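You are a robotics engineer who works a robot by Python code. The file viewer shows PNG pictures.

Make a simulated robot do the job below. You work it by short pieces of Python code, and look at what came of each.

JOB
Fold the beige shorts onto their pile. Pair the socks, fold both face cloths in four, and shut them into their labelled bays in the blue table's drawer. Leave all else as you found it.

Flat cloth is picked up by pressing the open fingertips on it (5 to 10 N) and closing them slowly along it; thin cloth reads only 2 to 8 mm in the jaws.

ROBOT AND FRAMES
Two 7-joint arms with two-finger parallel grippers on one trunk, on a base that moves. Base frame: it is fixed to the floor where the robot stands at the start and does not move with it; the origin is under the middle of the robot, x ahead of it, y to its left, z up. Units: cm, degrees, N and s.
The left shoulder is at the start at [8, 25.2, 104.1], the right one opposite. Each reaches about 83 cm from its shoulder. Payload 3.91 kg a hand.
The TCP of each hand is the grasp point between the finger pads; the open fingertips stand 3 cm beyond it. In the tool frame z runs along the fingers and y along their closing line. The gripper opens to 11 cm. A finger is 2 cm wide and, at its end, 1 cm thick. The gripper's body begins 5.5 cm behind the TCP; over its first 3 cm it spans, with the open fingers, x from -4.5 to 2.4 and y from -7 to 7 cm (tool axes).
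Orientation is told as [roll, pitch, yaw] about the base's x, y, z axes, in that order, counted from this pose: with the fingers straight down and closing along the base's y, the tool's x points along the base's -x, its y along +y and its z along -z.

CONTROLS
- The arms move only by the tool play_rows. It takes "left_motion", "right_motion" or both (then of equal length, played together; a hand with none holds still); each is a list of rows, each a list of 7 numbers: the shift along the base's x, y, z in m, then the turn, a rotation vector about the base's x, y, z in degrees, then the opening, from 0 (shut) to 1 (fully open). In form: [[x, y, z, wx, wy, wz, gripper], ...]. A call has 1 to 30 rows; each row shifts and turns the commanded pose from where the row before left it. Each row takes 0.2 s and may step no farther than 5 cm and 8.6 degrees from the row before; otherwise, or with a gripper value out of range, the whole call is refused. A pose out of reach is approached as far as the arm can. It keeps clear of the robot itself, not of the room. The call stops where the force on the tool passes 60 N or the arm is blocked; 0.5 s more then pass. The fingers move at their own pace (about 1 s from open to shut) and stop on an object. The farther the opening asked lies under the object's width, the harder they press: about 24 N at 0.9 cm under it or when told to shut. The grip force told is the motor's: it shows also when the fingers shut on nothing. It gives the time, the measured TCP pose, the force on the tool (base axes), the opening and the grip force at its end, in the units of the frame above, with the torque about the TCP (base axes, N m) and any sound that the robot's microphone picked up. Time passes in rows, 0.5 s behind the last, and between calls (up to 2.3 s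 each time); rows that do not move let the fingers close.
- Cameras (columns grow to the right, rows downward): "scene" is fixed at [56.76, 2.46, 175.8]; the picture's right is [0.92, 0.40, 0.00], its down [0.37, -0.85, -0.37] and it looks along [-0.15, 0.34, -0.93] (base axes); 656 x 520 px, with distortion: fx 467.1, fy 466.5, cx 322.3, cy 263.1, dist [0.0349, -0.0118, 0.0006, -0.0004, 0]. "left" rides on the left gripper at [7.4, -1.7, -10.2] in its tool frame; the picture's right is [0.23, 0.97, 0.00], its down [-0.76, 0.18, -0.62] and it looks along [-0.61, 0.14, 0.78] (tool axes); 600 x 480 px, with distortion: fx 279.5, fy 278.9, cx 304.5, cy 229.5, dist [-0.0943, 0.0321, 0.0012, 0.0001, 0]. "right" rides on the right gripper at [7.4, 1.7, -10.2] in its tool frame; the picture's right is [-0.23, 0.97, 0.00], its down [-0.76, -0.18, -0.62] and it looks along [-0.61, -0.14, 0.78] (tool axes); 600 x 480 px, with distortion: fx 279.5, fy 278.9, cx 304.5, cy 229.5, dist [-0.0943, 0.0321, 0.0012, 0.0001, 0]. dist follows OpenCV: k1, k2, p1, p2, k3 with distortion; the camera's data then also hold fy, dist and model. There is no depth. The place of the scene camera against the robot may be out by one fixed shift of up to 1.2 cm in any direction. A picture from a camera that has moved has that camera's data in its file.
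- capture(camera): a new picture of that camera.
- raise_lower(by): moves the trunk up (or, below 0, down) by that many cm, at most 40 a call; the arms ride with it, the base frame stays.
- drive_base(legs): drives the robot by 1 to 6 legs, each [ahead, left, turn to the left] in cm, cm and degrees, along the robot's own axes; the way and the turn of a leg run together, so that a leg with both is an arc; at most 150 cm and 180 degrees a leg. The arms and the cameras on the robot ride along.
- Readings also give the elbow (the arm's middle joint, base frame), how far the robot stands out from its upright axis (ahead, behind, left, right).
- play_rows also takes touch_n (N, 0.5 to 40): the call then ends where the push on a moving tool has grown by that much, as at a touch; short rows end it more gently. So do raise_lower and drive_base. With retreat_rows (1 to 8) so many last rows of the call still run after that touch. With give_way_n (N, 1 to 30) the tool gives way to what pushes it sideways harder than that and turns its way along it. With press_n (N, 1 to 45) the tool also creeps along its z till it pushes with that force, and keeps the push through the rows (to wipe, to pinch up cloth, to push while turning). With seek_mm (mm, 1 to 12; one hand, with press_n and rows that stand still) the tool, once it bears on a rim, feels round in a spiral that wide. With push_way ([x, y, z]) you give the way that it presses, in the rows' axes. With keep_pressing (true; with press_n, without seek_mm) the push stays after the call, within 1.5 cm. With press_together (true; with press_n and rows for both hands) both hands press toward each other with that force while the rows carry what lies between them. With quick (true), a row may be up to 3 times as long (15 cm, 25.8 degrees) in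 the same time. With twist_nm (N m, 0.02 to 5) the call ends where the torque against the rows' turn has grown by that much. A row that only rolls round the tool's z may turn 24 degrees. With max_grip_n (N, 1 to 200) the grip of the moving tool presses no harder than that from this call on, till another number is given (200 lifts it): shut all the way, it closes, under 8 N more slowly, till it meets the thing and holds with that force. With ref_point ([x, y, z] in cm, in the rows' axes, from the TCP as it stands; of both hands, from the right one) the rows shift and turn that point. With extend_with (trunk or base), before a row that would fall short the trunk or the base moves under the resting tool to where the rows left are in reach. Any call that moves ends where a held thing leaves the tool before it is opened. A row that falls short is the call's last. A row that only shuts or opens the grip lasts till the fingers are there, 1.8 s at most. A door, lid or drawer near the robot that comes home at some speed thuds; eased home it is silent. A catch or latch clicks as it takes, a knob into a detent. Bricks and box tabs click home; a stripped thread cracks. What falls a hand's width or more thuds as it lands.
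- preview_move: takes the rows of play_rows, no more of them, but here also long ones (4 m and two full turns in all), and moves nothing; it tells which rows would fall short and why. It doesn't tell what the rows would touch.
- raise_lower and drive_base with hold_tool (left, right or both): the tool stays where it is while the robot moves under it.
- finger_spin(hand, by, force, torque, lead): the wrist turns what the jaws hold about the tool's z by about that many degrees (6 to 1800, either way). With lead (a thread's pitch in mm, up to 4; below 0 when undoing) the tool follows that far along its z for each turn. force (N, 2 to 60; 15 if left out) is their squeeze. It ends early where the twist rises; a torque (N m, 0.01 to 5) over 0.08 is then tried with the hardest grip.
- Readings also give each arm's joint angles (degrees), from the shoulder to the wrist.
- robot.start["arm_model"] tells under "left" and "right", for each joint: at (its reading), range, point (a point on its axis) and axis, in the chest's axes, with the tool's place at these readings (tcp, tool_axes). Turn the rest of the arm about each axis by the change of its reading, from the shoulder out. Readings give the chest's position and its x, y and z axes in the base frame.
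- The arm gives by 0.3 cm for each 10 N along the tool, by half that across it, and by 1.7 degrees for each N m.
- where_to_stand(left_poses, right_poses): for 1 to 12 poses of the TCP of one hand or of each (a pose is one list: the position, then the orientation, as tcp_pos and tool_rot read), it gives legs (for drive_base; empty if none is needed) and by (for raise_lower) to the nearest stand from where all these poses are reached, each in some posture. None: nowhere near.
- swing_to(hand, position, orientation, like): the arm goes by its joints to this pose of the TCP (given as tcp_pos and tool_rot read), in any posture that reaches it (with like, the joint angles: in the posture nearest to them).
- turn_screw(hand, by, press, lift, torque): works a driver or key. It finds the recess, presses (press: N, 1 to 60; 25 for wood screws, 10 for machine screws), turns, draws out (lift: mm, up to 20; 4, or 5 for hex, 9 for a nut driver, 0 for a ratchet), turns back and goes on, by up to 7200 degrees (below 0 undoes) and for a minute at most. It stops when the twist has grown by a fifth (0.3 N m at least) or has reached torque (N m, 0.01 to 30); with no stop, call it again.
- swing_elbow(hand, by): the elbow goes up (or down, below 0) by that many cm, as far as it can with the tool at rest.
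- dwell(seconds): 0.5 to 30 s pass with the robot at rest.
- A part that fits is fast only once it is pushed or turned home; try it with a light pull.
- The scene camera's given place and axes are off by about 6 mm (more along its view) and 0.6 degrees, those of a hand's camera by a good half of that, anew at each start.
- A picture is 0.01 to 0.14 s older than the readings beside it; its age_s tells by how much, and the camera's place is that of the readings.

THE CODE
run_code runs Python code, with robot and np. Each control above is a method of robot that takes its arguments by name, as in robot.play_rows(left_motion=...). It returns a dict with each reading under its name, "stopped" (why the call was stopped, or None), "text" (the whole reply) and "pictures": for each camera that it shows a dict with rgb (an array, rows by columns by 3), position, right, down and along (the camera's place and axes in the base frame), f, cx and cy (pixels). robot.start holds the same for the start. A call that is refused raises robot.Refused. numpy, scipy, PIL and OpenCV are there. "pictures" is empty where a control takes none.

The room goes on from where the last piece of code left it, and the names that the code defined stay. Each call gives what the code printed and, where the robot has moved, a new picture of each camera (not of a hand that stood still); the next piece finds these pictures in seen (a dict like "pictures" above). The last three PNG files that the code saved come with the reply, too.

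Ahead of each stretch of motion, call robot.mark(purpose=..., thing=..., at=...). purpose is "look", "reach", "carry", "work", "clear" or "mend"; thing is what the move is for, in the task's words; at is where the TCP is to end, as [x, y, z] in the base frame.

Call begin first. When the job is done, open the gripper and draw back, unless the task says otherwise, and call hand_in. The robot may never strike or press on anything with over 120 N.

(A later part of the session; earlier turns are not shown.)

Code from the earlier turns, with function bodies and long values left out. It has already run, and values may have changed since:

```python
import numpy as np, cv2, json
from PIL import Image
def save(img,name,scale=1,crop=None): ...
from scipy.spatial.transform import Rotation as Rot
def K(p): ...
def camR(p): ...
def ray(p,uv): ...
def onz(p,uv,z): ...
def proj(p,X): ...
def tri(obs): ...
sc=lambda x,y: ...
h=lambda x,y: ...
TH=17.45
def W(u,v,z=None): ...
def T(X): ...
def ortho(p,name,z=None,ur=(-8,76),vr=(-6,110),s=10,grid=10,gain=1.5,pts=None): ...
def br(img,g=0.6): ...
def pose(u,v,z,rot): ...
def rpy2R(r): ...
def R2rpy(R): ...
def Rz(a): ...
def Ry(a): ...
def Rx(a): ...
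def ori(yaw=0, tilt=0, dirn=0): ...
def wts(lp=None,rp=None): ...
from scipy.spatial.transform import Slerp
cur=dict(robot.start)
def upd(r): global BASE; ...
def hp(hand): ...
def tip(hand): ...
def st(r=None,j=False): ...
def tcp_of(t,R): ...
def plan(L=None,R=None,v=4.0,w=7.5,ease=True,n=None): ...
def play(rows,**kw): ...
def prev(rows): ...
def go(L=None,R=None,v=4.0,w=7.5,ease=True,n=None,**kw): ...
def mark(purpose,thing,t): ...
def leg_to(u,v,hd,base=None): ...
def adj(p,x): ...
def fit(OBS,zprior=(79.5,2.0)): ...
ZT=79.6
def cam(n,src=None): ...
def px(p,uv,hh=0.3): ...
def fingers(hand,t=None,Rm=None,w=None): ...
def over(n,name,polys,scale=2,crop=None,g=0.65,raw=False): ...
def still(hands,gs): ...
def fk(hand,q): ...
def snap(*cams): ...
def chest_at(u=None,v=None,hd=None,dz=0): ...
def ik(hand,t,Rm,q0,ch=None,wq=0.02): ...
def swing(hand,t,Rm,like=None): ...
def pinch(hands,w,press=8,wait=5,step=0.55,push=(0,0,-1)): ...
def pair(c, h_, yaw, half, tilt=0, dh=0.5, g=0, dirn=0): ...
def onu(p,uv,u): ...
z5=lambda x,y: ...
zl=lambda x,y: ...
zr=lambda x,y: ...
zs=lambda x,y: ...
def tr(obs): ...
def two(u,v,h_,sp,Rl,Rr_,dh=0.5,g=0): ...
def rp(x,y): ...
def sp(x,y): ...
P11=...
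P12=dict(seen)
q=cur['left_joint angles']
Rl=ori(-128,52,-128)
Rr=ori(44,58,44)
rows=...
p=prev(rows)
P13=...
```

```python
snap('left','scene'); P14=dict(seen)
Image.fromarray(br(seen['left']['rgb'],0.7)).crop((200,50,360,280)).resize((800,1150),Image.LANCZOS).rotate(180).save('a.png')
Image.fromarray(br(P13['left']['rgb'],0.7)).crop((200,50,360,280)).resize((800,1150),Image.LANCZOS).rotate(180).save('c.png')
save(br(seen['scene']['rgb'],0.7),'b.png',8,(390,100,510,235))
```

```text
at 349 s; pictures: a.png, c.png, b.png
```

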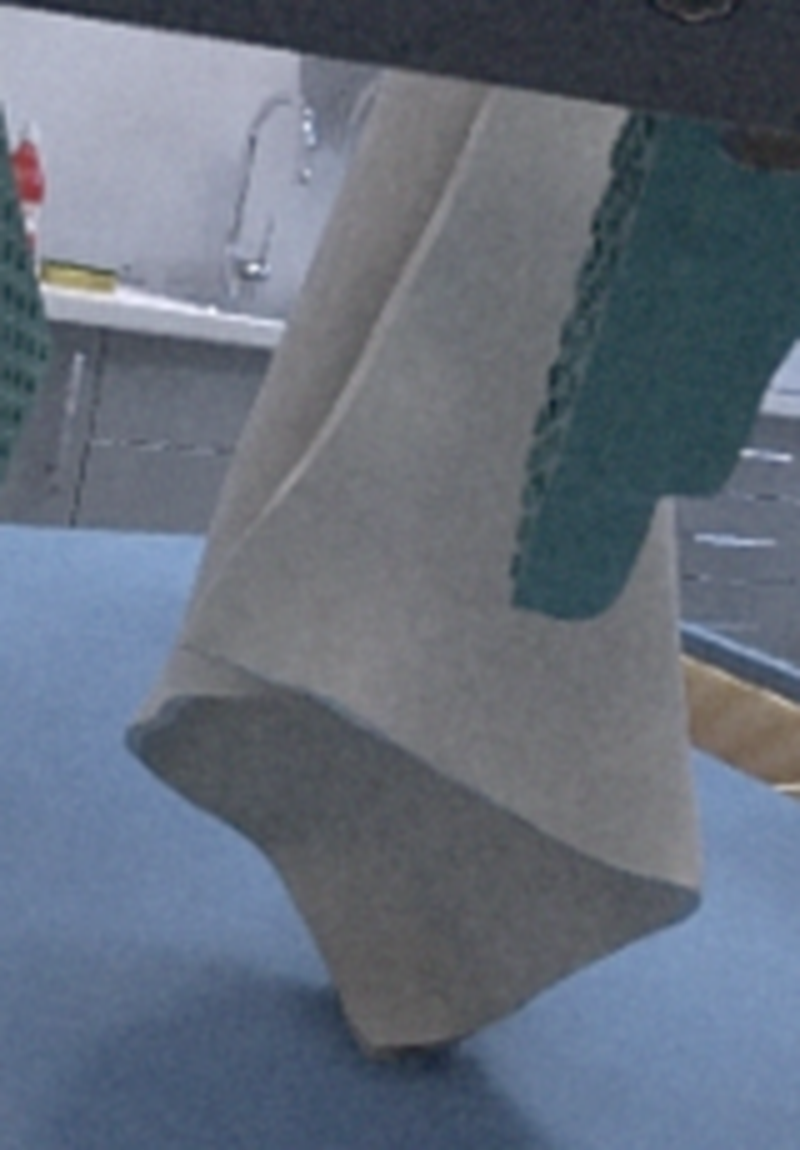

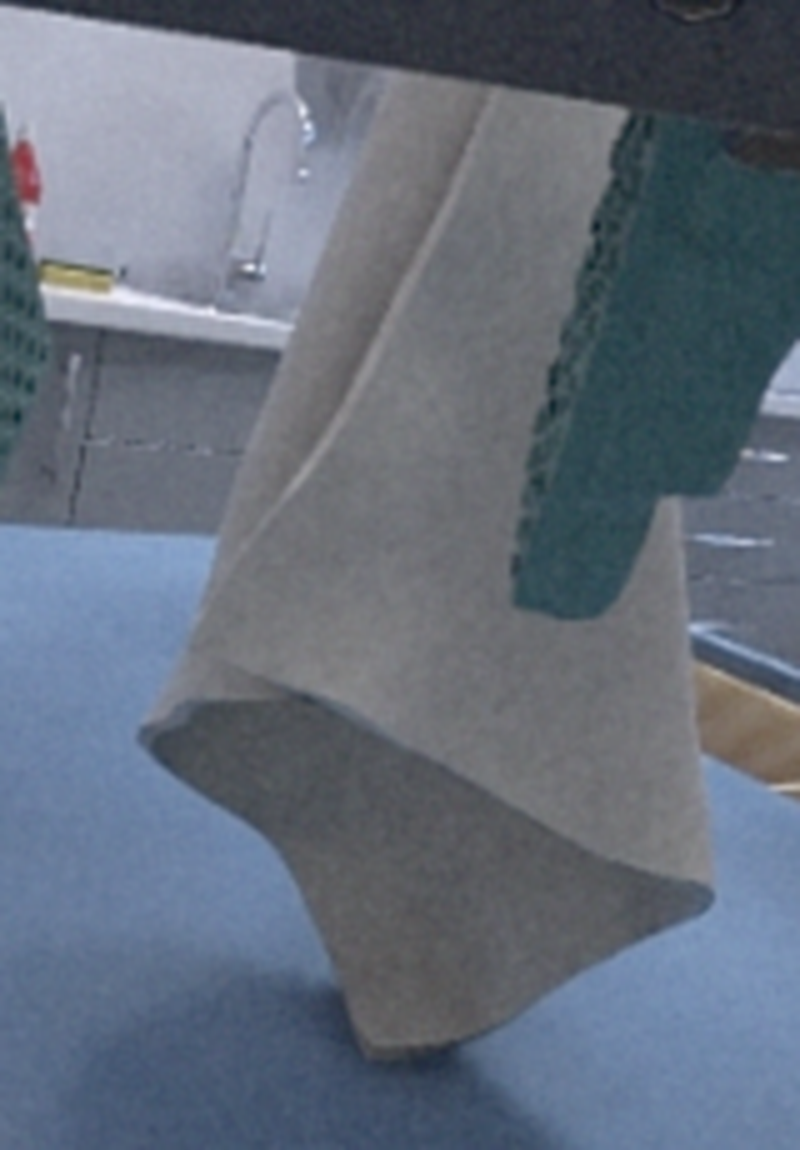

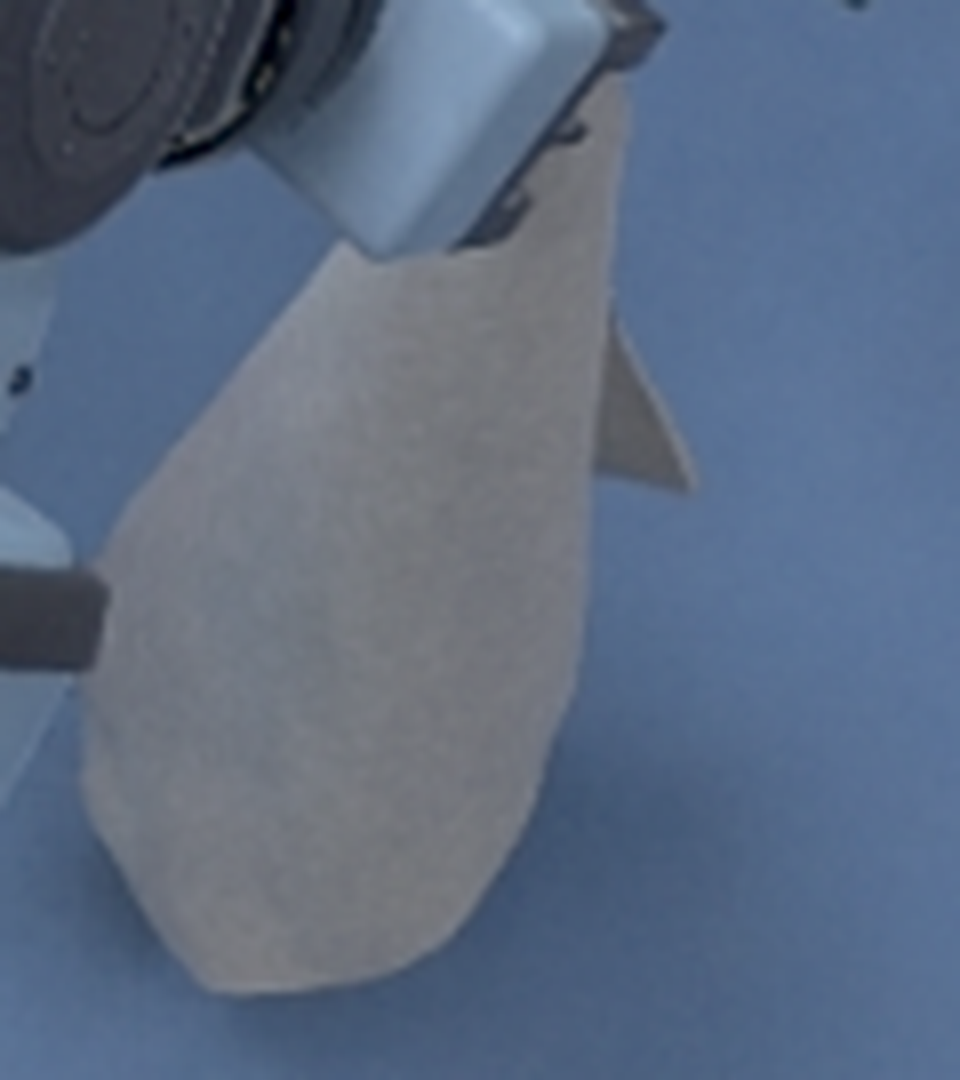

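```python
pl=cam('left',P14); ps=cam('scene',P14)
lp=lambda x,y:(360-x/5-0.5,280-y/5-0.5); sp=lambda x,y:(390+x/8-0.5,100+y/8-0.5)
B=tr([(pl,lp(183,647)),(ps,sp(694,492))]); print(B)
def match(sxy,poly):
    best=None
    poly=np.array(poly,float)
    for i in range(len(poly)-1):
        for f in np.linspace(0,1,30):
            q=poly[i]*(1-f)+poly[i+1]*f
            X,e=tri([(pl,lp(*q)),(ps,sp(*sxy))])
            if best is None or e[0]<best[0]: best=(e[0],(T(X)-[0,0,ZT]).round(1),q.round())
    return best
up=[(183,647),(230,555),(285,487),(345,400),(400,280),(450,190),(487,90)]
lo=[(183,647),(310,692),(450,775),(600,865),(700,900)]
print(match((615,320),up), match((655,400),up))
print(match((597,470),lo), match((645,480),lo))
for nm,q in [('left lobe',(125,740)),('right lobe',(700,900)),('C',(370,1055))]:
    o,d=ray(pl,lp(*q)); print(nm,[(T(o+d*s)-[0,0,ZT]).round(1) for s in (26,30,34)])
```

```text
(array([41.5, 61. , 12.7]), [0.13, 0.13])
(0.01, array([37.5, 60.2, 20.3]), array([407., 268.])) (0.0, array([39.6, 61. , 16.3]), array([302., 463.]))
(0.0, array([39.3, 61.7, 12.2]), array([292., 686.])) (0.01, array([40.5, 61.3, 12.5]), array([231., 664.]))
left lobe [array([42.6, 61.6, 11.2]), array([40.8, 58.3,  9.8]), array([39.1, 54.9,  8.4])]
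right lobe [array([34.8, 68.1, 10.8]), array([31.9, 65.8,  9.4]), array([29. , 63.5,  7.9])]
C [array([39.3, 65.9,  7.4]), array([37. , 63.2,  5.4]), array([34.8, 60.5,  3.5])]
at 349 s; pictures: none, as the robot has not moved
```

```python
q=cur['left_joint angles']
n=np.cross(np.array([37.5,60.2,20.3])-[41.5,61,12.7],np.array([39.3,61.7,12.2])-[41.5,61,12.7]); n/=np.linalg.norm(n); print(n)
nb=Rz(TH)@n
for yaw,tl,d in [(-175,30,-175),(-165,35,-165),(-160,42,-160),(-175,38,-160),(-170,45,-155),(-150,45,-150),(-185,30,-165)]:
    Rm=ori(yaw,tl,d); print(yaw,tl,d,'mism',round(np.degrees(np.arccos(abs(Rm[:,1]@nb)))),ik('left',(38.8,61,12),Rm,q))
```

```text
[-0.2474148  -0.94138316 -0.22931128]
-175 30 -175 mism 24 (array([ 132.,   19.,  -93.,   64.,  126., -102., -105.]), 0.0, 0.0, array([ 34.,  89., 108.]), array([ 50.,  62., 111.]))
-165 35 -165 mism 32 (array([130.,  22., -92.,  65., 130., -99., -97.]), 0.0, 0.0, array([ 35.,  90., 108.]), array([ 51.,  64., 110.]))
-160 42 -160 mism 37 (array([128.,  24., -90.,  63., 134., -99., -95.]), 0.0, 0.0, array([ 35.,  91., 106.]), array([ 53.,  66., 108.]))
-175 38 -160 mism 32 (array([ 128.,   24.,  -89.,   66.,  130.,  -98., -108.]), 0.0, 0.0, array([ 35.,  91., 106.]), array([ 52.,  66., 109.]))
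-170 45 -155 mism 37 (array([ 125.,   26.,  -87.,   65.,  135.,  -97., -106.]), 0.0, 0.0, array([ 35.,  93., 105.]), array([ 53.,  68., 107.]))
-150 45 -150 mism 46 (array([126.,  29., -89.,  69., 136., -91., -87.]), 0.0, 0.0, array([ 35.,  94., 105.]), array([ 52.,  69., 107.]))
-185 30 -165 mism 26 (array([ 130.,   23.,  -90.,   69.,  125.,  -98., -115.]), 0.0, 0.0, array([ 35.,  91., 108.]), array([ 49.,  64., 111.]))
at 349 s; pictures: none, as the robot has not moved
```

```python
Rl=ori(-176,36,-172)
rows=plan(L=[((46,63.5,17.5),ori(-165,40,-162),4.6),((43,61.7,15.3),Rl,4.6),((38.8,61.3,12.0),Rl,4.6)],v=[2.8,1.8,1.5])
p=prev(rows)
if 'every row' in p['text']:
    mark('reach','white face cloth second corner',(38.8,61.3,12))
    r=play(rows); st(r,True)
    snap('left','scene'); P15=dict(seen)
    Image.fromarray(br(seen['left']['rgb'],0.7)).crop((150,30,450,290)).resize((1200,1040),Image.LANCZOS).rotate(180).save('a.png')
    save(br(seen['scene']['rgb'],0.7),'b.png',7,(390,80,560,235))
```

```text
preview 13 rows: every row is in reach
left tip [38.84 61.33 12.03] rot [3.0, -35.7, -159.6] F [0.2, 0.0, 0.3] w 4.53 gf 0.0 elb [ 34.  88. 112.] [138.7, 18.0, -110.2, 60.6, 143.3, -97.8, -115.5]
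right tip [32.01 56.03 37.92] rot [0.2, -57.8, 61.2] F [-1.4, -0.4, 0.0] w 0.25 gf 22.2 elb [  8.  23. 108.] [126.9, 24.4, -46.0, 106.1, -92.3, 77.8, -160.7]
base [-14.7  71.9] -21.05 chest [12.78, 57.9, 105.14] t 352.1
at 352 s; pictures: scene, left, a.png, b.png
```

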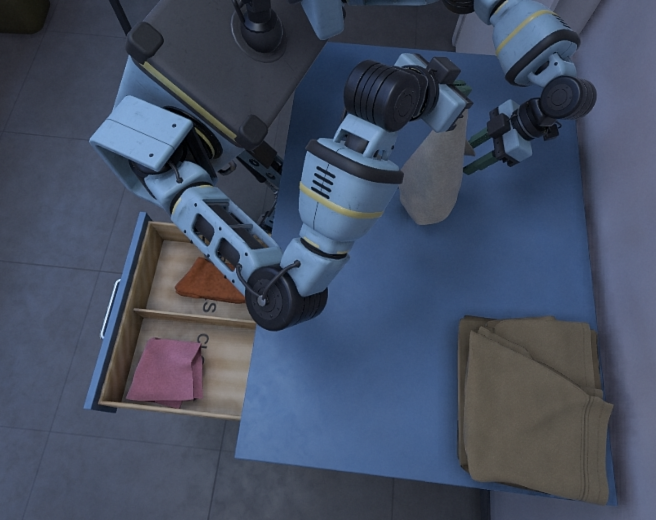

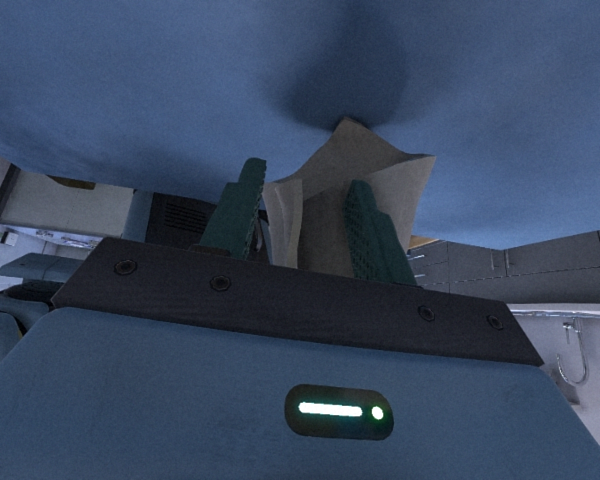

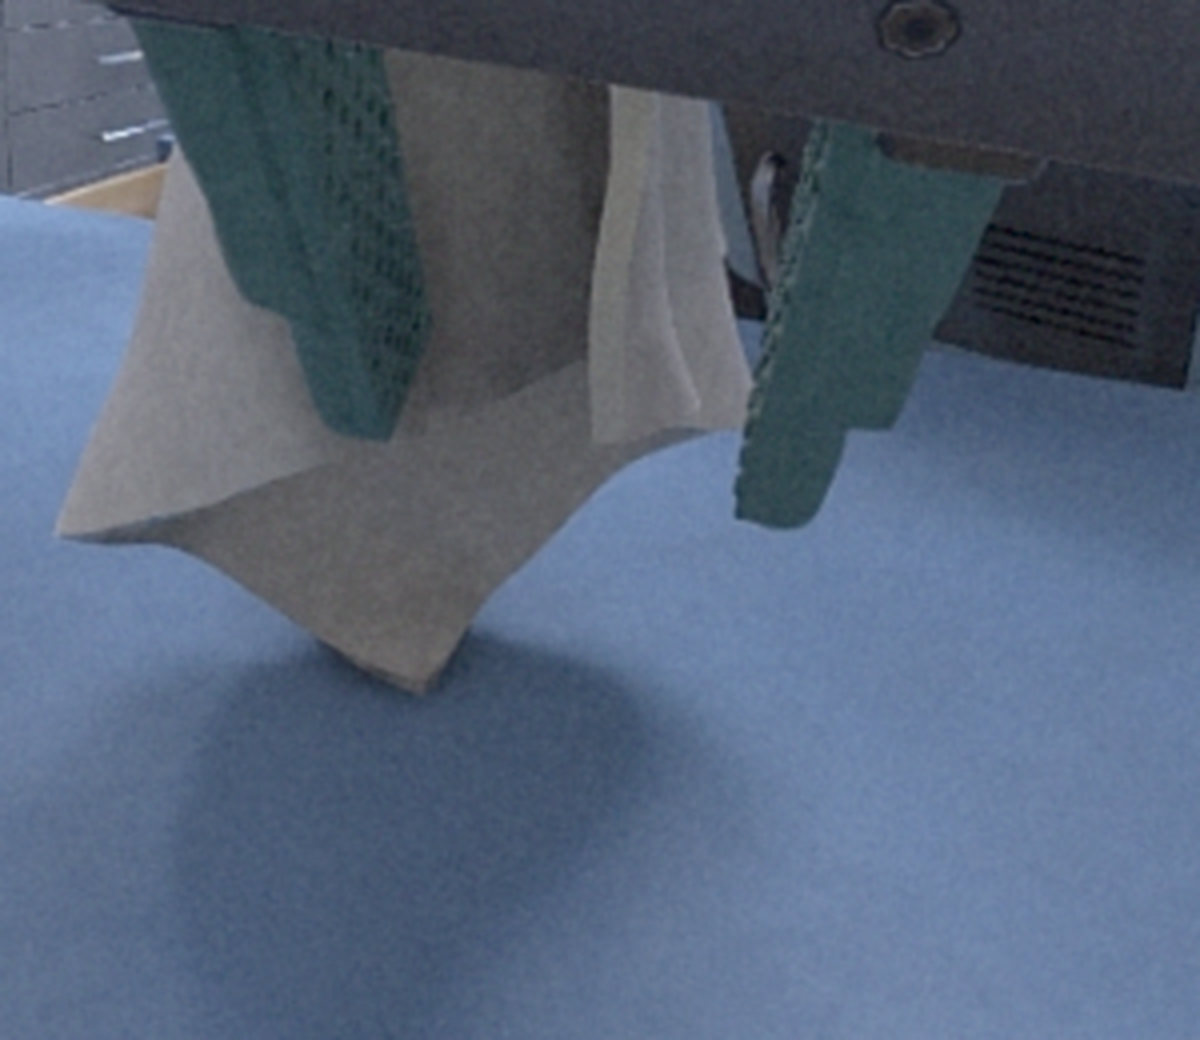

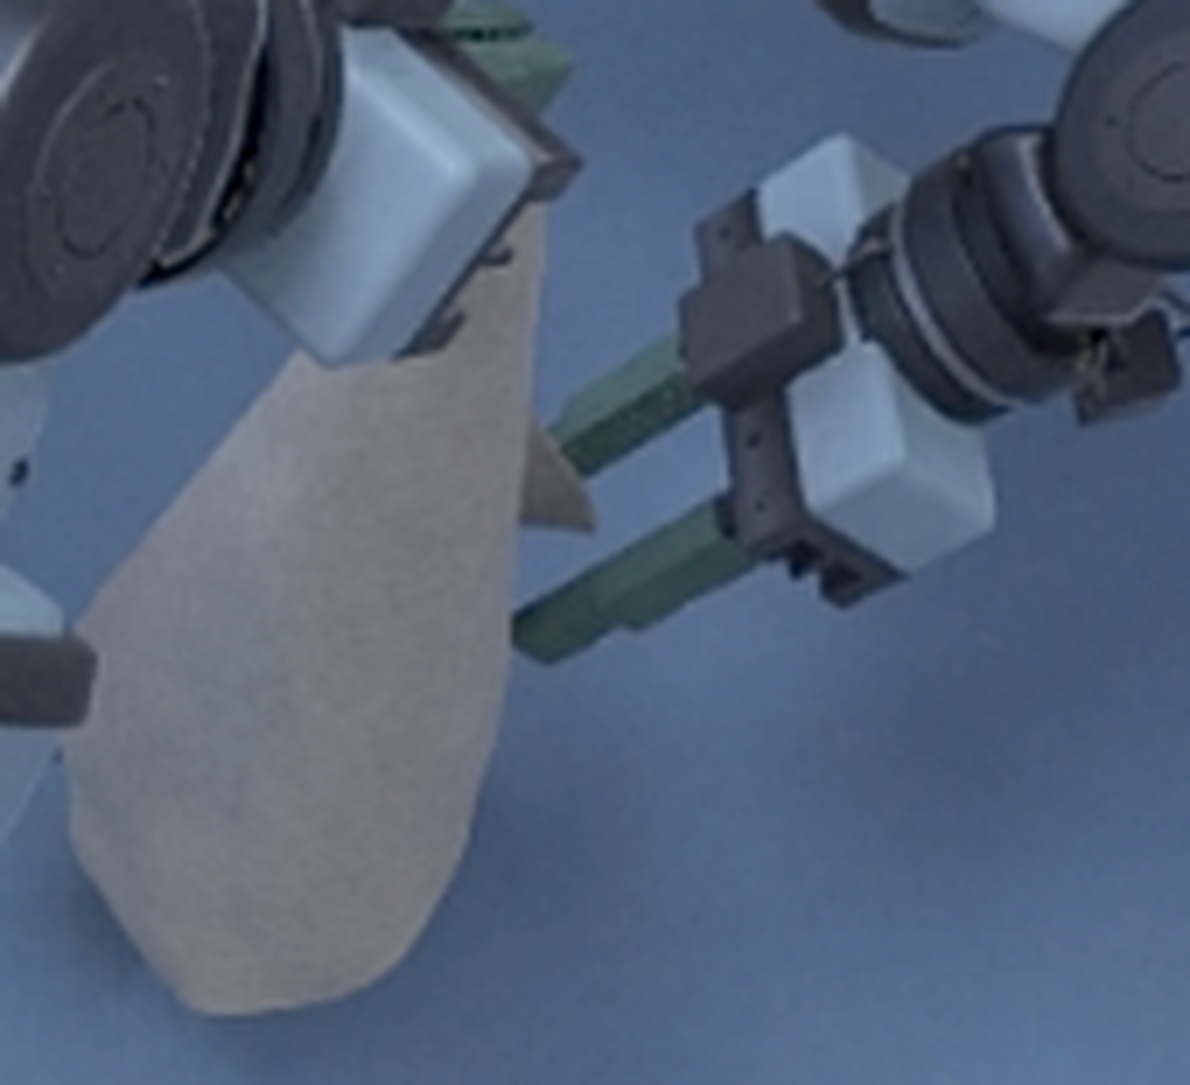

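```python
pl=cam('left',P15); ps=cam('scene',P15)
lp=lambda x,y:(450-x/4-0.5,290-y/4-0.5); sp=lambda x,y:(390+x/7-0.5,80+y/7-0.5)
X,e=tri([(pl,lp(594,443)),(ps,sp(597,533))]); print(T(X)-[0,0,ZT],e)
p_,R_=hp('left'); print('corner in tool (from tip)',(R_.T@(X-p_)-[0,0,3]).round(2))
over('scene','b.png',[fingers('left')],7,(430,110,530,200))
```

```text
[41.34531752 62.06807326 12.78      ] [0.03, 0.03]
corner in tool (from tip) [ 1.62 -0.5  -2.12]
at 352 s; pictures: b.png
```

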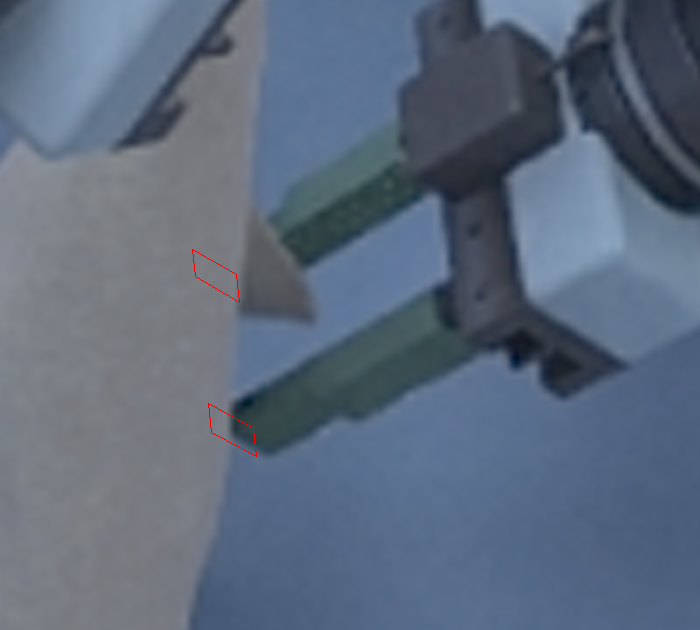

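```python
rows=plan(L=[((38.2,61.7,11.9),None,3.0)],n=2,ease=False)
rows['left']+=[[0,0,0,0,0,0,g/11] for g in (1.8,0.8,0,0,0)]
r=play(rows); st(r,True)
snap('left','scene')
Image.fromarray(br(seen['left']['rgb'],0.7)).crop((150,30,450,290)).resize((1200,1040),Image.LANCZOS).rotate(180).save('a.png')
```

```text
left tip [38.26 61.65 11.91] rot [3.0, -35.6, -159.5] F [0.5, 0.1, 0.1] w 0.33 gf 20.4 elb [ 34.  89. 112.] [139.0, 19.4, -109.9, 63.6, 143.1, -96.6, -114.4]
right tip [32.02 56.02 37.92] rot [0.2, -57.8, 61.2] F [-1.1, -0.3, 0.1] w 0.25 gf 22.2 elb [  8.  23. 108.] [127.0, 24.4, -46.0, 106.1, -92.3, 77.9, -160.7]
base [-14.7  71.9] -21.05 chest [12.79, 57.89, 105.14] t 354.8
at 355 s; pictures: scene, left, a.png
```

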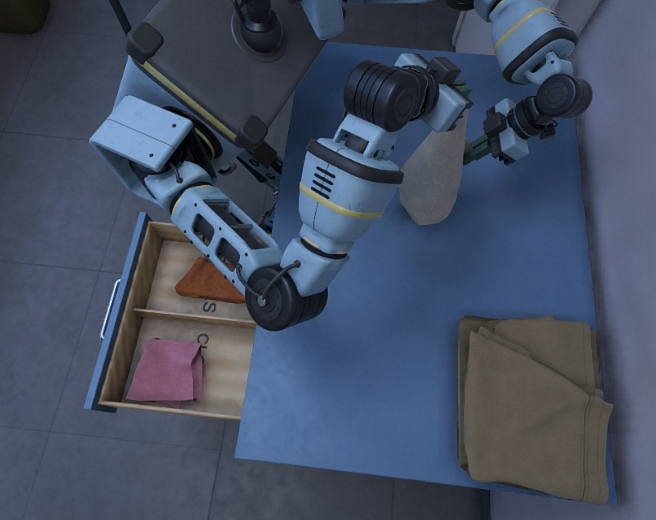

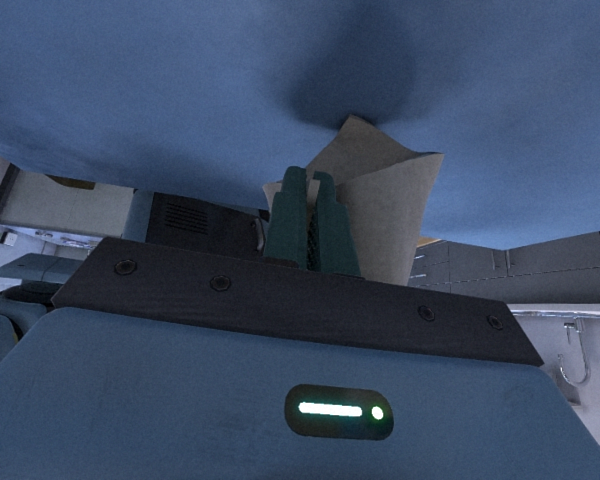

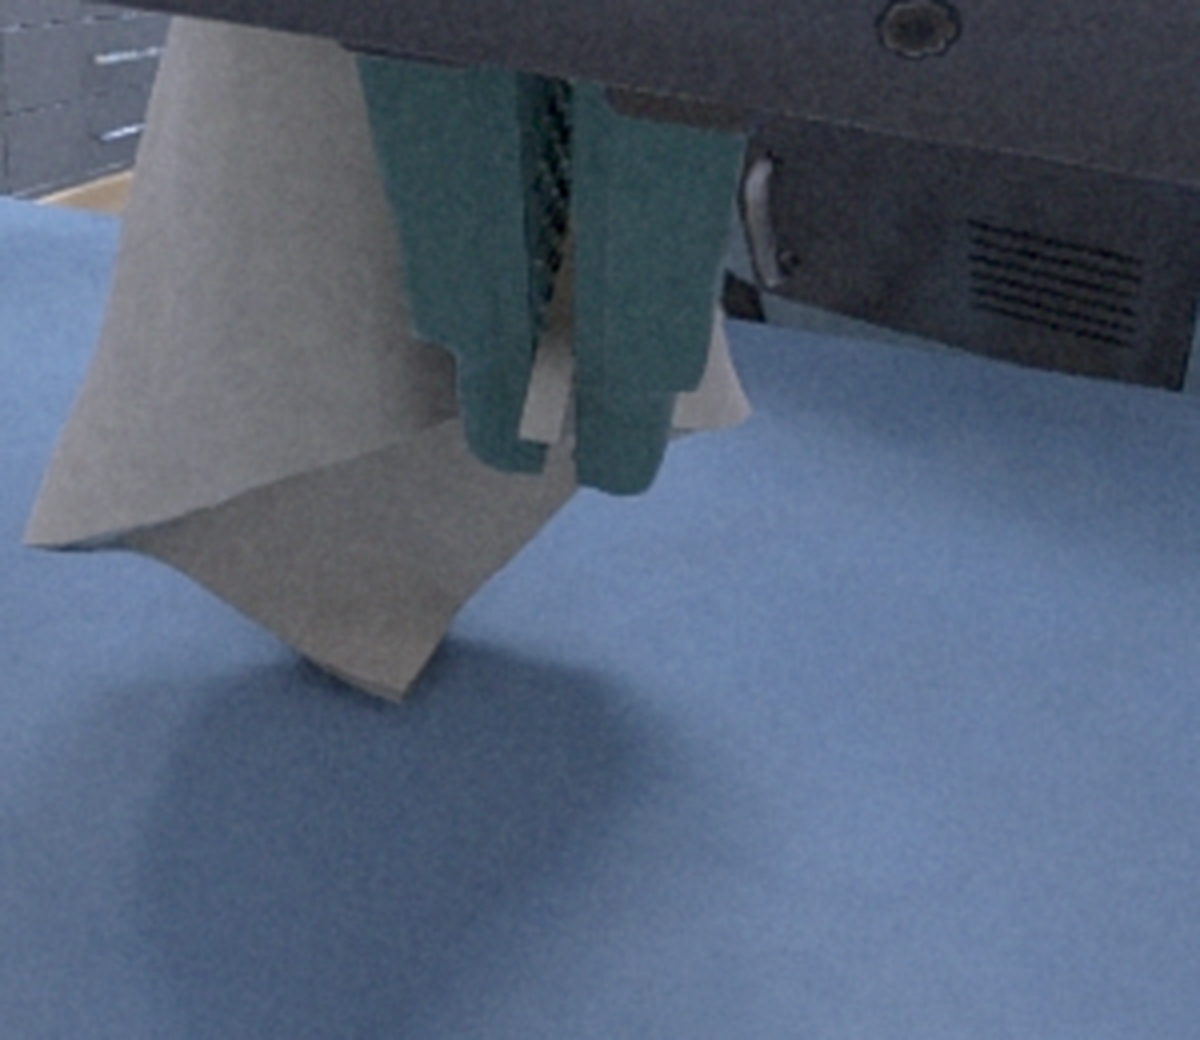

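```python
def Tv(x): return Rz(-TH)@x
Rl0=hp('left')[1]; Rr0=hp('right')[1]
E0=tip('left')+Tv(Rl0@np.array([-1,0,-3.0])); A0=tip('right'); L0=np.linalg.norm(E0-A0); print(E0,L0)
RlE=ori(-88,35,-10); RrE=ori(30,48,30)
A1=np.array([30,43.0,33.5]); d0=(E0-A0)/L0; d1=np.array([0,1,-0.02])
SL=Slerp([0,1],Rot.from_matrix([Rl0,RlE])); SR=Slerp([0,1],Rot.from_matrix([Rr0,RrE]))
Lw=[];Rw=[]
for f,rad,Ah in [(0.2,L0-0.8,38.3),(0.4,L0-1.2,38.5),(0.6,L0-1.2,38),(0.8,L0-1.0,36.3),(1,L0-0.6,33.5)]:
    om=np.arccos(d0@d1); d=(np.sin((1-f)*om)*d0+np.sin(f*om)*d1)/np.sin(om); d/=np.linalg.norm(d)
    A=A0+(A1-A0)*f; A[2]=Ah; Rl=SL(f).as_matrix()
    t_=A+rad*d-Tv(Rl@np.array([-1,0,-3.0]))
    Lw.append((tuple(t_.round(2)),Rl,0)); Rw.append((tuple(A.round(2)),SR(f).as_matrix(),0)); print(t_.round(1),A.round(1),Tv(Rl[:,2]).round(2))
rows=plan(L=Lw,R=Rw,v=2.6,w=6.5); p=prev(rows)
ql=cur['left_joint angles']; qr=cur['right_joint angles']
for a,b in zip(Lw,Rw):
    x=ik('left',a[0],a[1],ql); y=ik('right',b[0],b[1],qr); ql=x[0]; qr=y[0]; print(x,y)
```

```text
[39.17950673 61.85288528 14.93212297] 24.776809735628902
[37.5 64.5 15.1] [31.6 53.4 38.3] [-0.39 -0.24 -0.89]
[36.5 66.7 19.1] [31.2 50.8 38.5] [-0.14 -0.33 -0.93]
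[35.3 68.2 23.3] [30.8 48.2 38. ] [ 0.12 -0.34 -0.93]
[33.7 68.6 27.1] [30.4 45.6 36.3] [ 0.37 -0.25 -0.89]
[31.7 67.9 30.4] [30.  43.  33.5] [ 0.56 -0.1  -0.82]
preview 18 rows: every row is in reach
(array([ 150.,   33., -112.,   86.,  139.,  -80.,  -93.]), 0.0, 0.0, array([ 32.,  97., 116.]), array([ 46.,  70., 114.])) (array([ 128.,   27.,  -45.,  106.,  -91.,   81., -160.]), 0.0, 0.0, array([  7.,  22., 109.]), array([ 18.,  41., 130.]))
(array([ 159.,   42., -111.,  102.,  129.,  -72.,  -67.]), 0.0, 0.0, array([ 30., 103., 119.]), array([ 40.,  74., 119.])) (array([ 129.,   29.,  -45.,  105.,  -90.,   84., -160.]), 0.0, 0.0, array([  6.,  21., 109.]), array([ 17.,  40., 131.]))
(array([ 160.,   46., -100.,  113.,  114.,  -76.,  -36.]), 0.0, 0.0, array([ 28., 106., 119.]), array([ 33.,  76., 123.])) (array([ 129.,   32.,  -45.,  105.,  -89.,   86., -160.]), 0.0, 0.0, array([  5.,  20., 109.]), array([ 17.,  38., 131.]))
(array([160.,  43., -89., 119., 102., -88.,  -7.]), 0.0, 0.0, array([ 29., 104., 120.]), array([ 26.,  74., 126.])) (array([ 128.,   36.,  -45.,  107.,  -89.,   87., -160.]), 0.0, 0.0, array([  3.,  19., 108.]), array([ 16.,  36., 130.]))
(array([ 160.,   33.,  -82.,  120.,   96., -104.,   18.]), 0.0, 0.0, array([ 29.,  99., 122.]), array([ 19.,  70., 128.])) (array([ 125.,   40.,  -46.,  110.,  -90.,   87., -159.]), 0.0, 0.0, array([  2.,  17., 107.]), array([ 16.,  35., 128.]))
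at 355 s; pictures: scene
```

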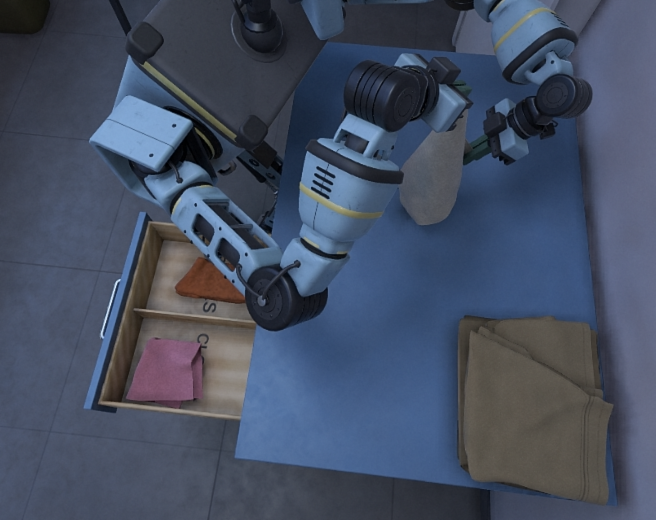

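```python
mark('work','white face cloth (spread)',Lw[-1][0])
r=play(rows); st(r,True)
snap('left','right','scene'); P16=dict(seen)
save(br(seen['scene']['rgb'],0.7),'a.png',4,(330,0,620,280))
Image.fromarray(br(seen['left']['rgb'],0.8)).resize((900,720),Image.LANCZOS).rotate(180).save('b.png')
```

```text
left tip [31.68 67.9  30.45] rot [34.5, -7.2, -72.9] F [0.3, -0.6, 0.1] w 0.33 gf 20.2 elb [ 29.  99. 122.] [161.2, 33.5, -82.6, 120.2, 96.4, -102.5, 18.1]
right tip [29.98 42.99 33.52] rot [-0.1, -48.1, 47.8] F [-1.6, 1.6, 0.1] w 0.25 gf 22.8 elb [  2.  17. 107.] [124.6, 39.8, -45.2, 110.3, -89.7, 87.1, -159.8]
base [-14.7  71.9] -21.05 chest [12.79, 57.9, 105.15] t 358.9
at 359 s; pictures: scene, right, left, a.png, b.png
```

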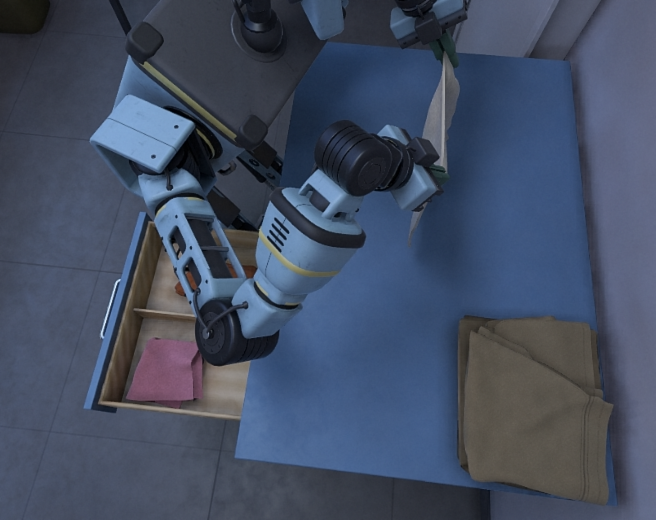

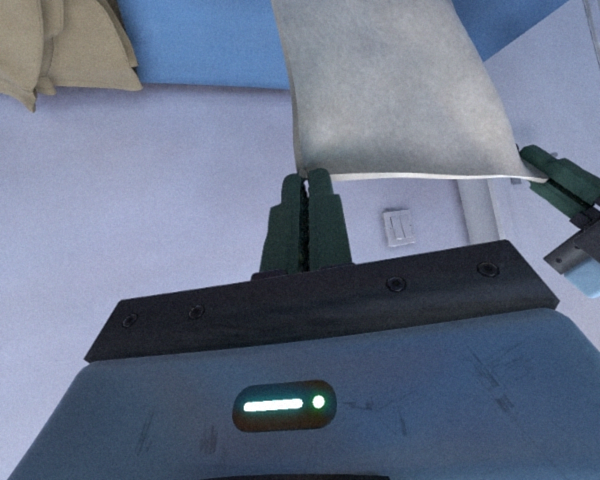

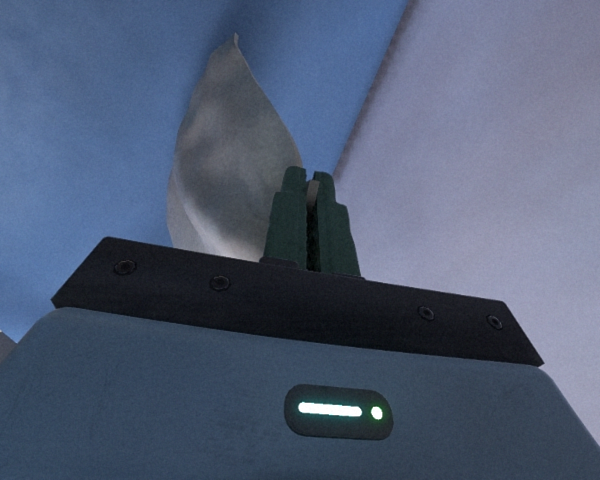

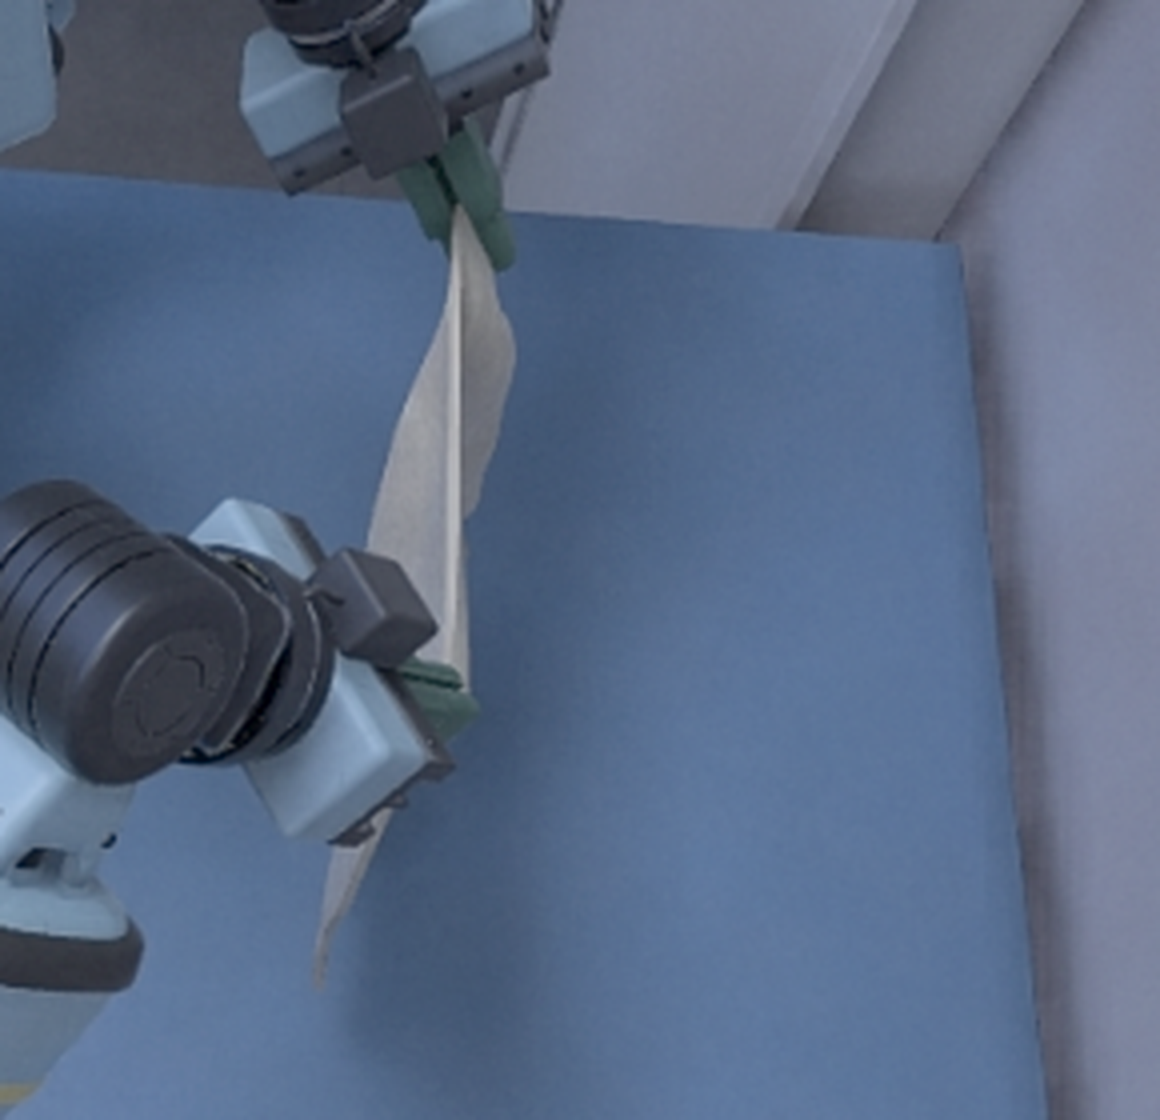

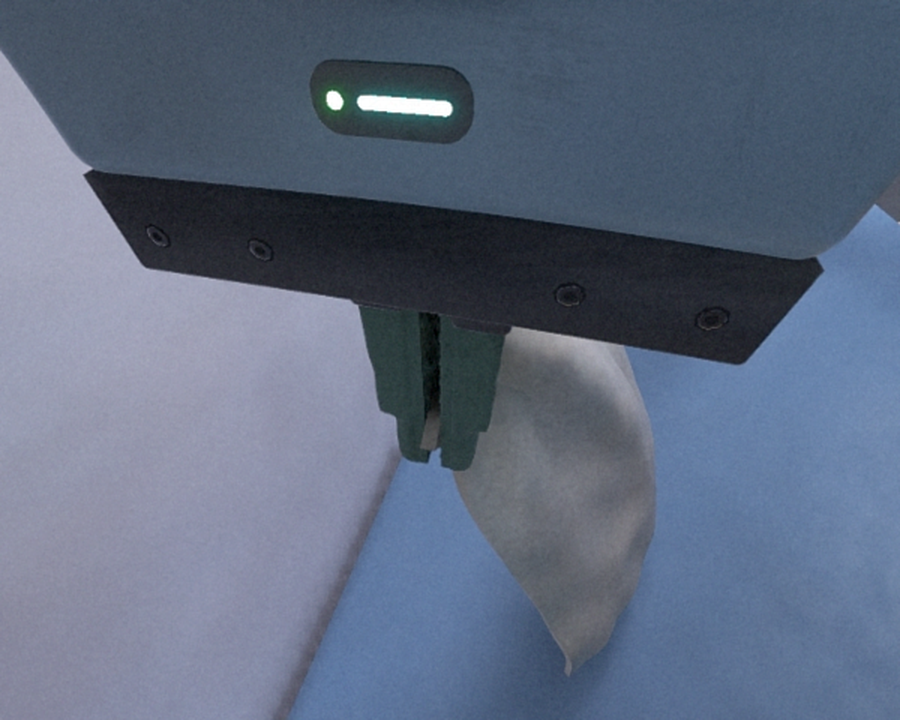

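```python
Eoff=np.array([-1,0,-3.0])
def both(u,h_,Rl,Rr,v=43.0,sp=24.3,du=0,gl=0,gr=0,dh=-0.5):
    t_=np.array([u+du,v+sp,h_+dh])-Tv(Rl@Eoff)
    return (tuple(t_),Rl,gl),((u,v,h_),Rr,gr)
Ra=ori(-88,30,-10); Rb=ori(-88,22,-12); Rc=ori(-88,40,-8)
pts=[both(31.5,30.7,Ra,ori(28,44,28)),both(36,25.5,Rb,ori(24,38,24)),both(42,19.5,Rb,ori(18,36,18)),both(47.5,14,Rb,ori(14,36,14)),both(44.5,13.6,Ra,ori(16,38,16)),both(40,12.2,Rc,ori(20,40,20))]
rows=plan(L=[a for a,b in pts],R=[b for a,b in pts],v=[1.8,2.2,2.4,2.2,1.4,1.8]); p=prev(rows)
if 'every row' in p['text']:
    mark('work','white face cloth (first fold)',(32,43,2))
    r=play(rows); st(r,True)
    snap('left','right','scene'); P17=dict(seen)
    ortho(cam('scene'),'a.png',z=ZT+0.5,ur=(15,60),vr=(30,82),s=20,grid=5,gain=1.2)
    Image.fromarray(br(seen['left']['rgb'],0.8)).resize((900,720),Image.LANCZOS).rotate(180).save('b.png')
    Image.fromarray(br(seen['right']['rgb'],0.8)).resize((900,720),Image.LANCZOS).rotate(180).save('c.png')
```

```text
preview 19 rows: every row is in reach
left tip [41.99 68.02  9.3 ] rot [39.4, -6.3, -72.5] F [0.3, -0.6, 0.1] w 0.33 gf 20.7 elb [ 34. 100. 110.] [137.3, 38.5, -102.0, 125.2, 57.7, -88.6, 21.9]
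right tip [39.92 43.06 12.22] rot [-0.2, -40.2, 37.5] F [-0.9, 1.9, -0.5] w 0.25 gf 22.2 elb [ 4. 20. 98.] [109.2, 34.3, -63.4, 104.7, -114.3, 73.9, -155.3]
base [-14.7  71.9] -21.05 chest [12.79, 57.9, 105.19] t 365.7
at 366 s; pictures: scene, right, left, a.png, b.png, c.png
```

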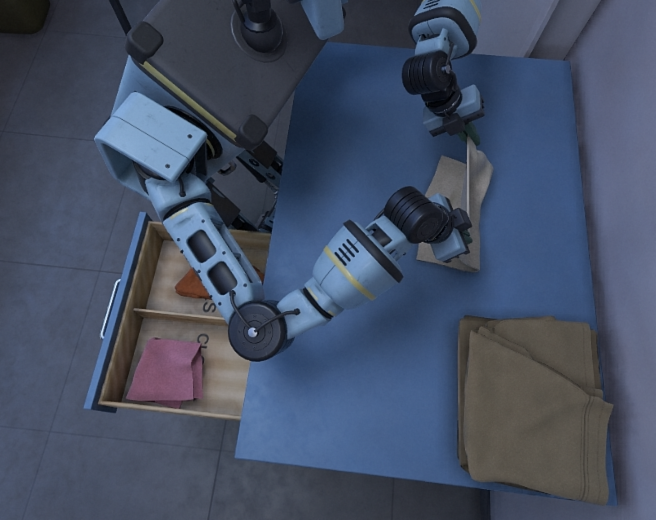

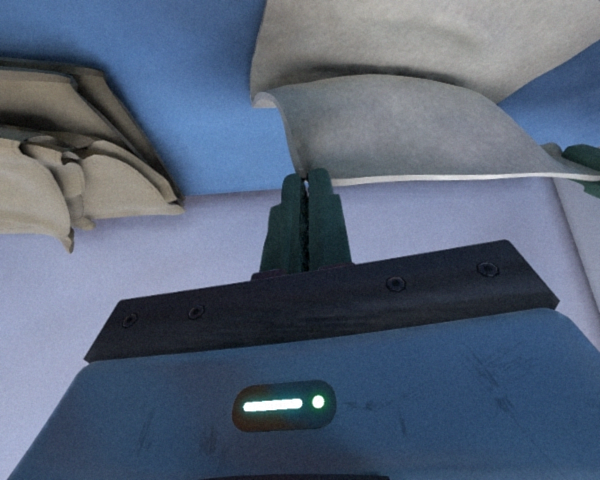

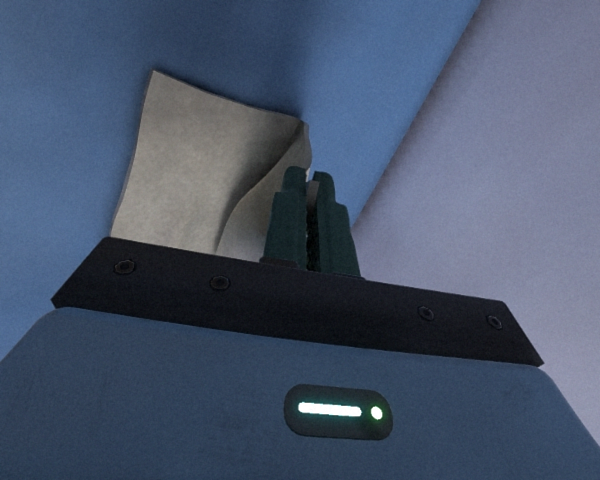

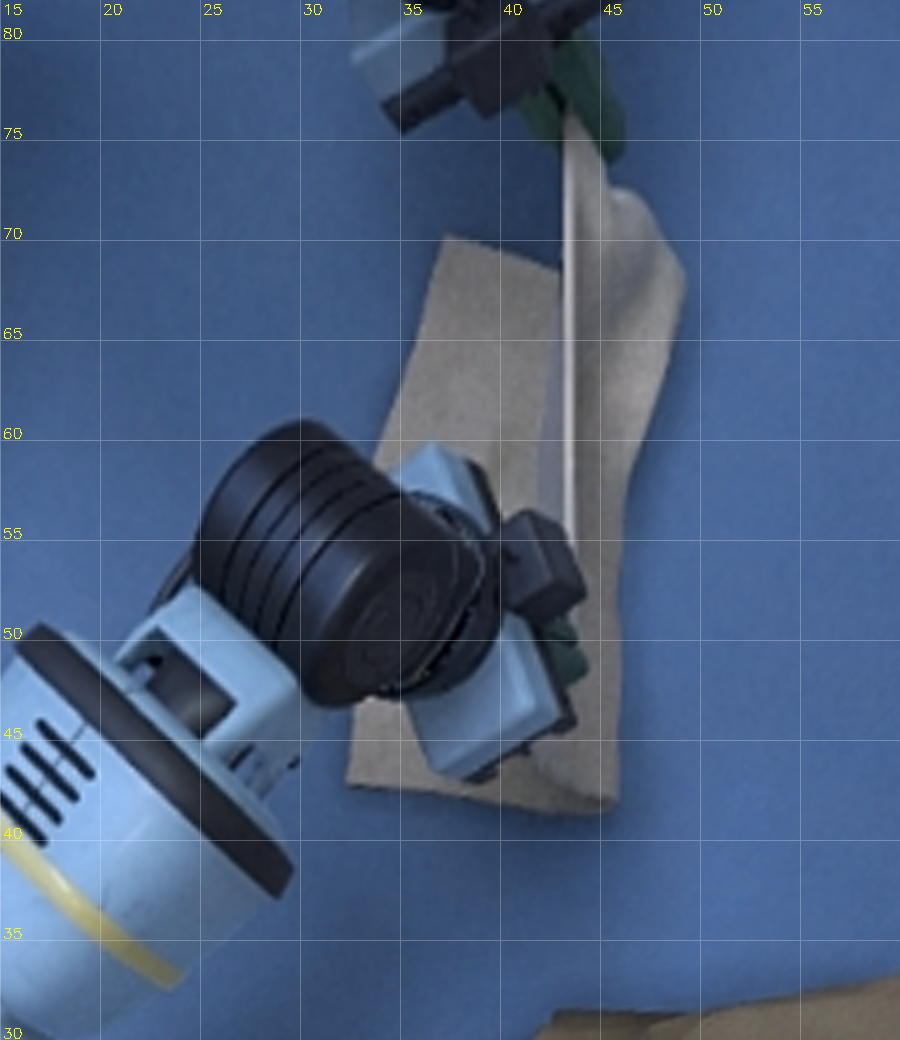

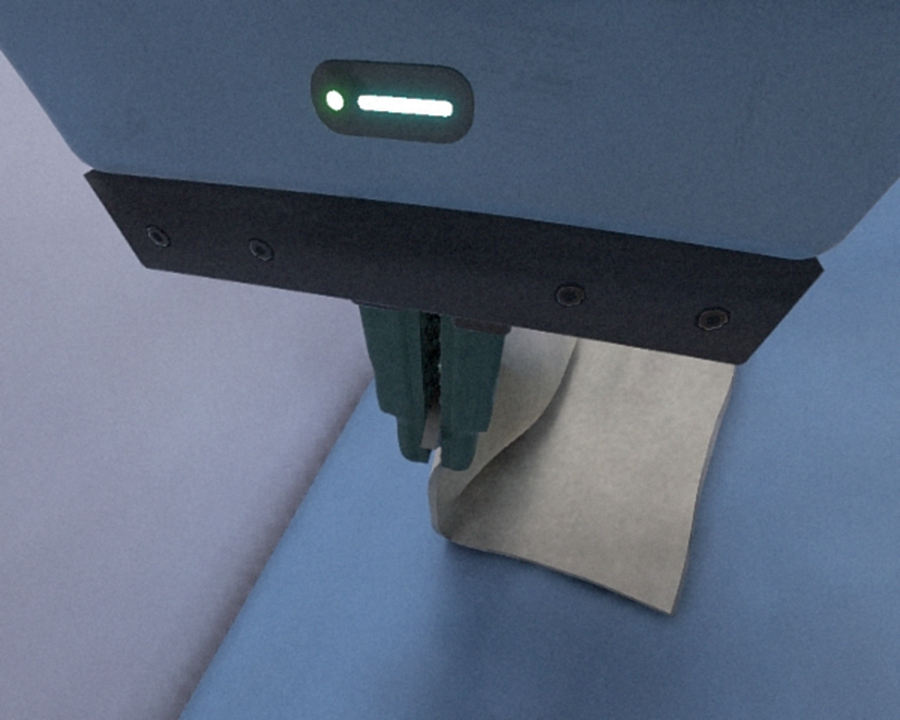

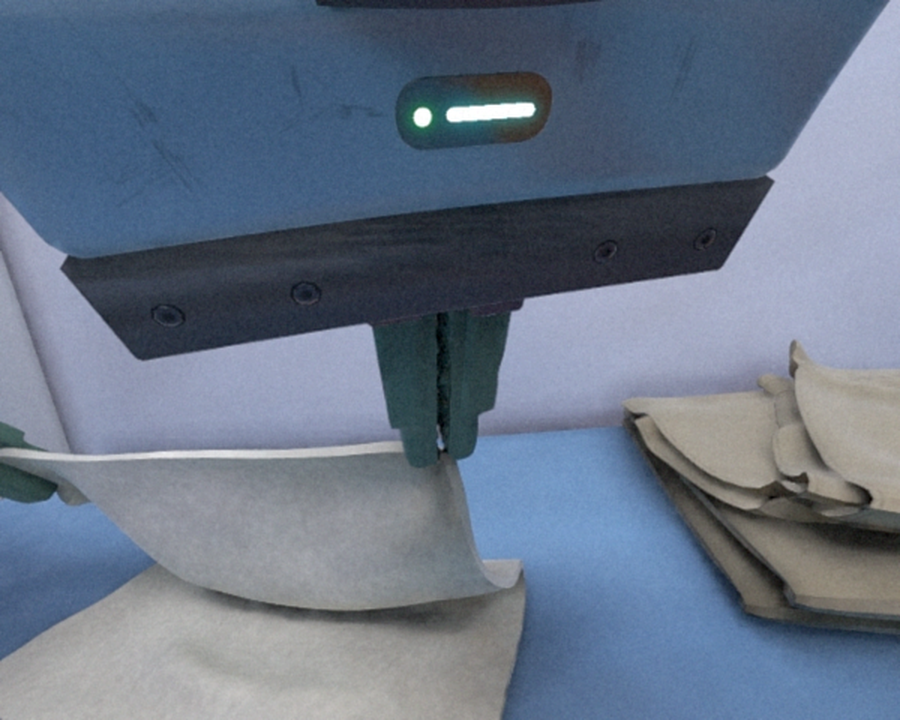

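```python
snap('left','right','scene'); P18=dict(seen); st(None,True)
pl=cam('left'); pr=cam('right'); ps=cam('scene')
print('C left cam',px(pl,(153,70),0.5),' C scene',px(ps,(441.5,155.5),0.5), tr([(pl,(153,70)),(ps,(441.5,155.5))]))
print('D scene',px(ps,(417,259),0.5))
over('scene','a.png',[fingers('left'),fingers('right')],6,(390,100,520,290))
ortho(pl,'b.png',z=ZT+0.5,ur=(25,55),vr=(45,78),s=26,grid=5,gain=1.3)
ortho(pr,'c.png',z=ZT+1.0,ur=(25,55),vr=(36,69),s=26,grid=5,gain=1.1)
```

```text
left tip [41.99 68.02  9.3 ] rot [39.4, -6.3, -72.5] F [0.3, -0.6, 0.1] w 0.33 gf 20.7 elb [ 34. 100. 110.] [137.3, 38.5, -102.0, 125.2, 57.7, -88.6, 21.9]
right tip [39.92 43.06 12.22] rot [-0.2, -40.2, 37.5] F [-0.9, 1.9, -0.5] w 0.25 gf 22.2 elb [ 4. 20. 98.] [109.2, 34.3, -63.4, 104.7, -114.3, 73.9, -155.3]
base [-14.7  71.9] -21.05 chest [12.79, 57.9, 105.19] t 365.7
C left cam [37.  70.4]  C scene [37.3 70.1] (array([37.2, 70.3,  0.2]), [0.14, 0.14])
D scene [32.6 42.9]
at 366 s; pictures: a.png, b.png, c.png
```

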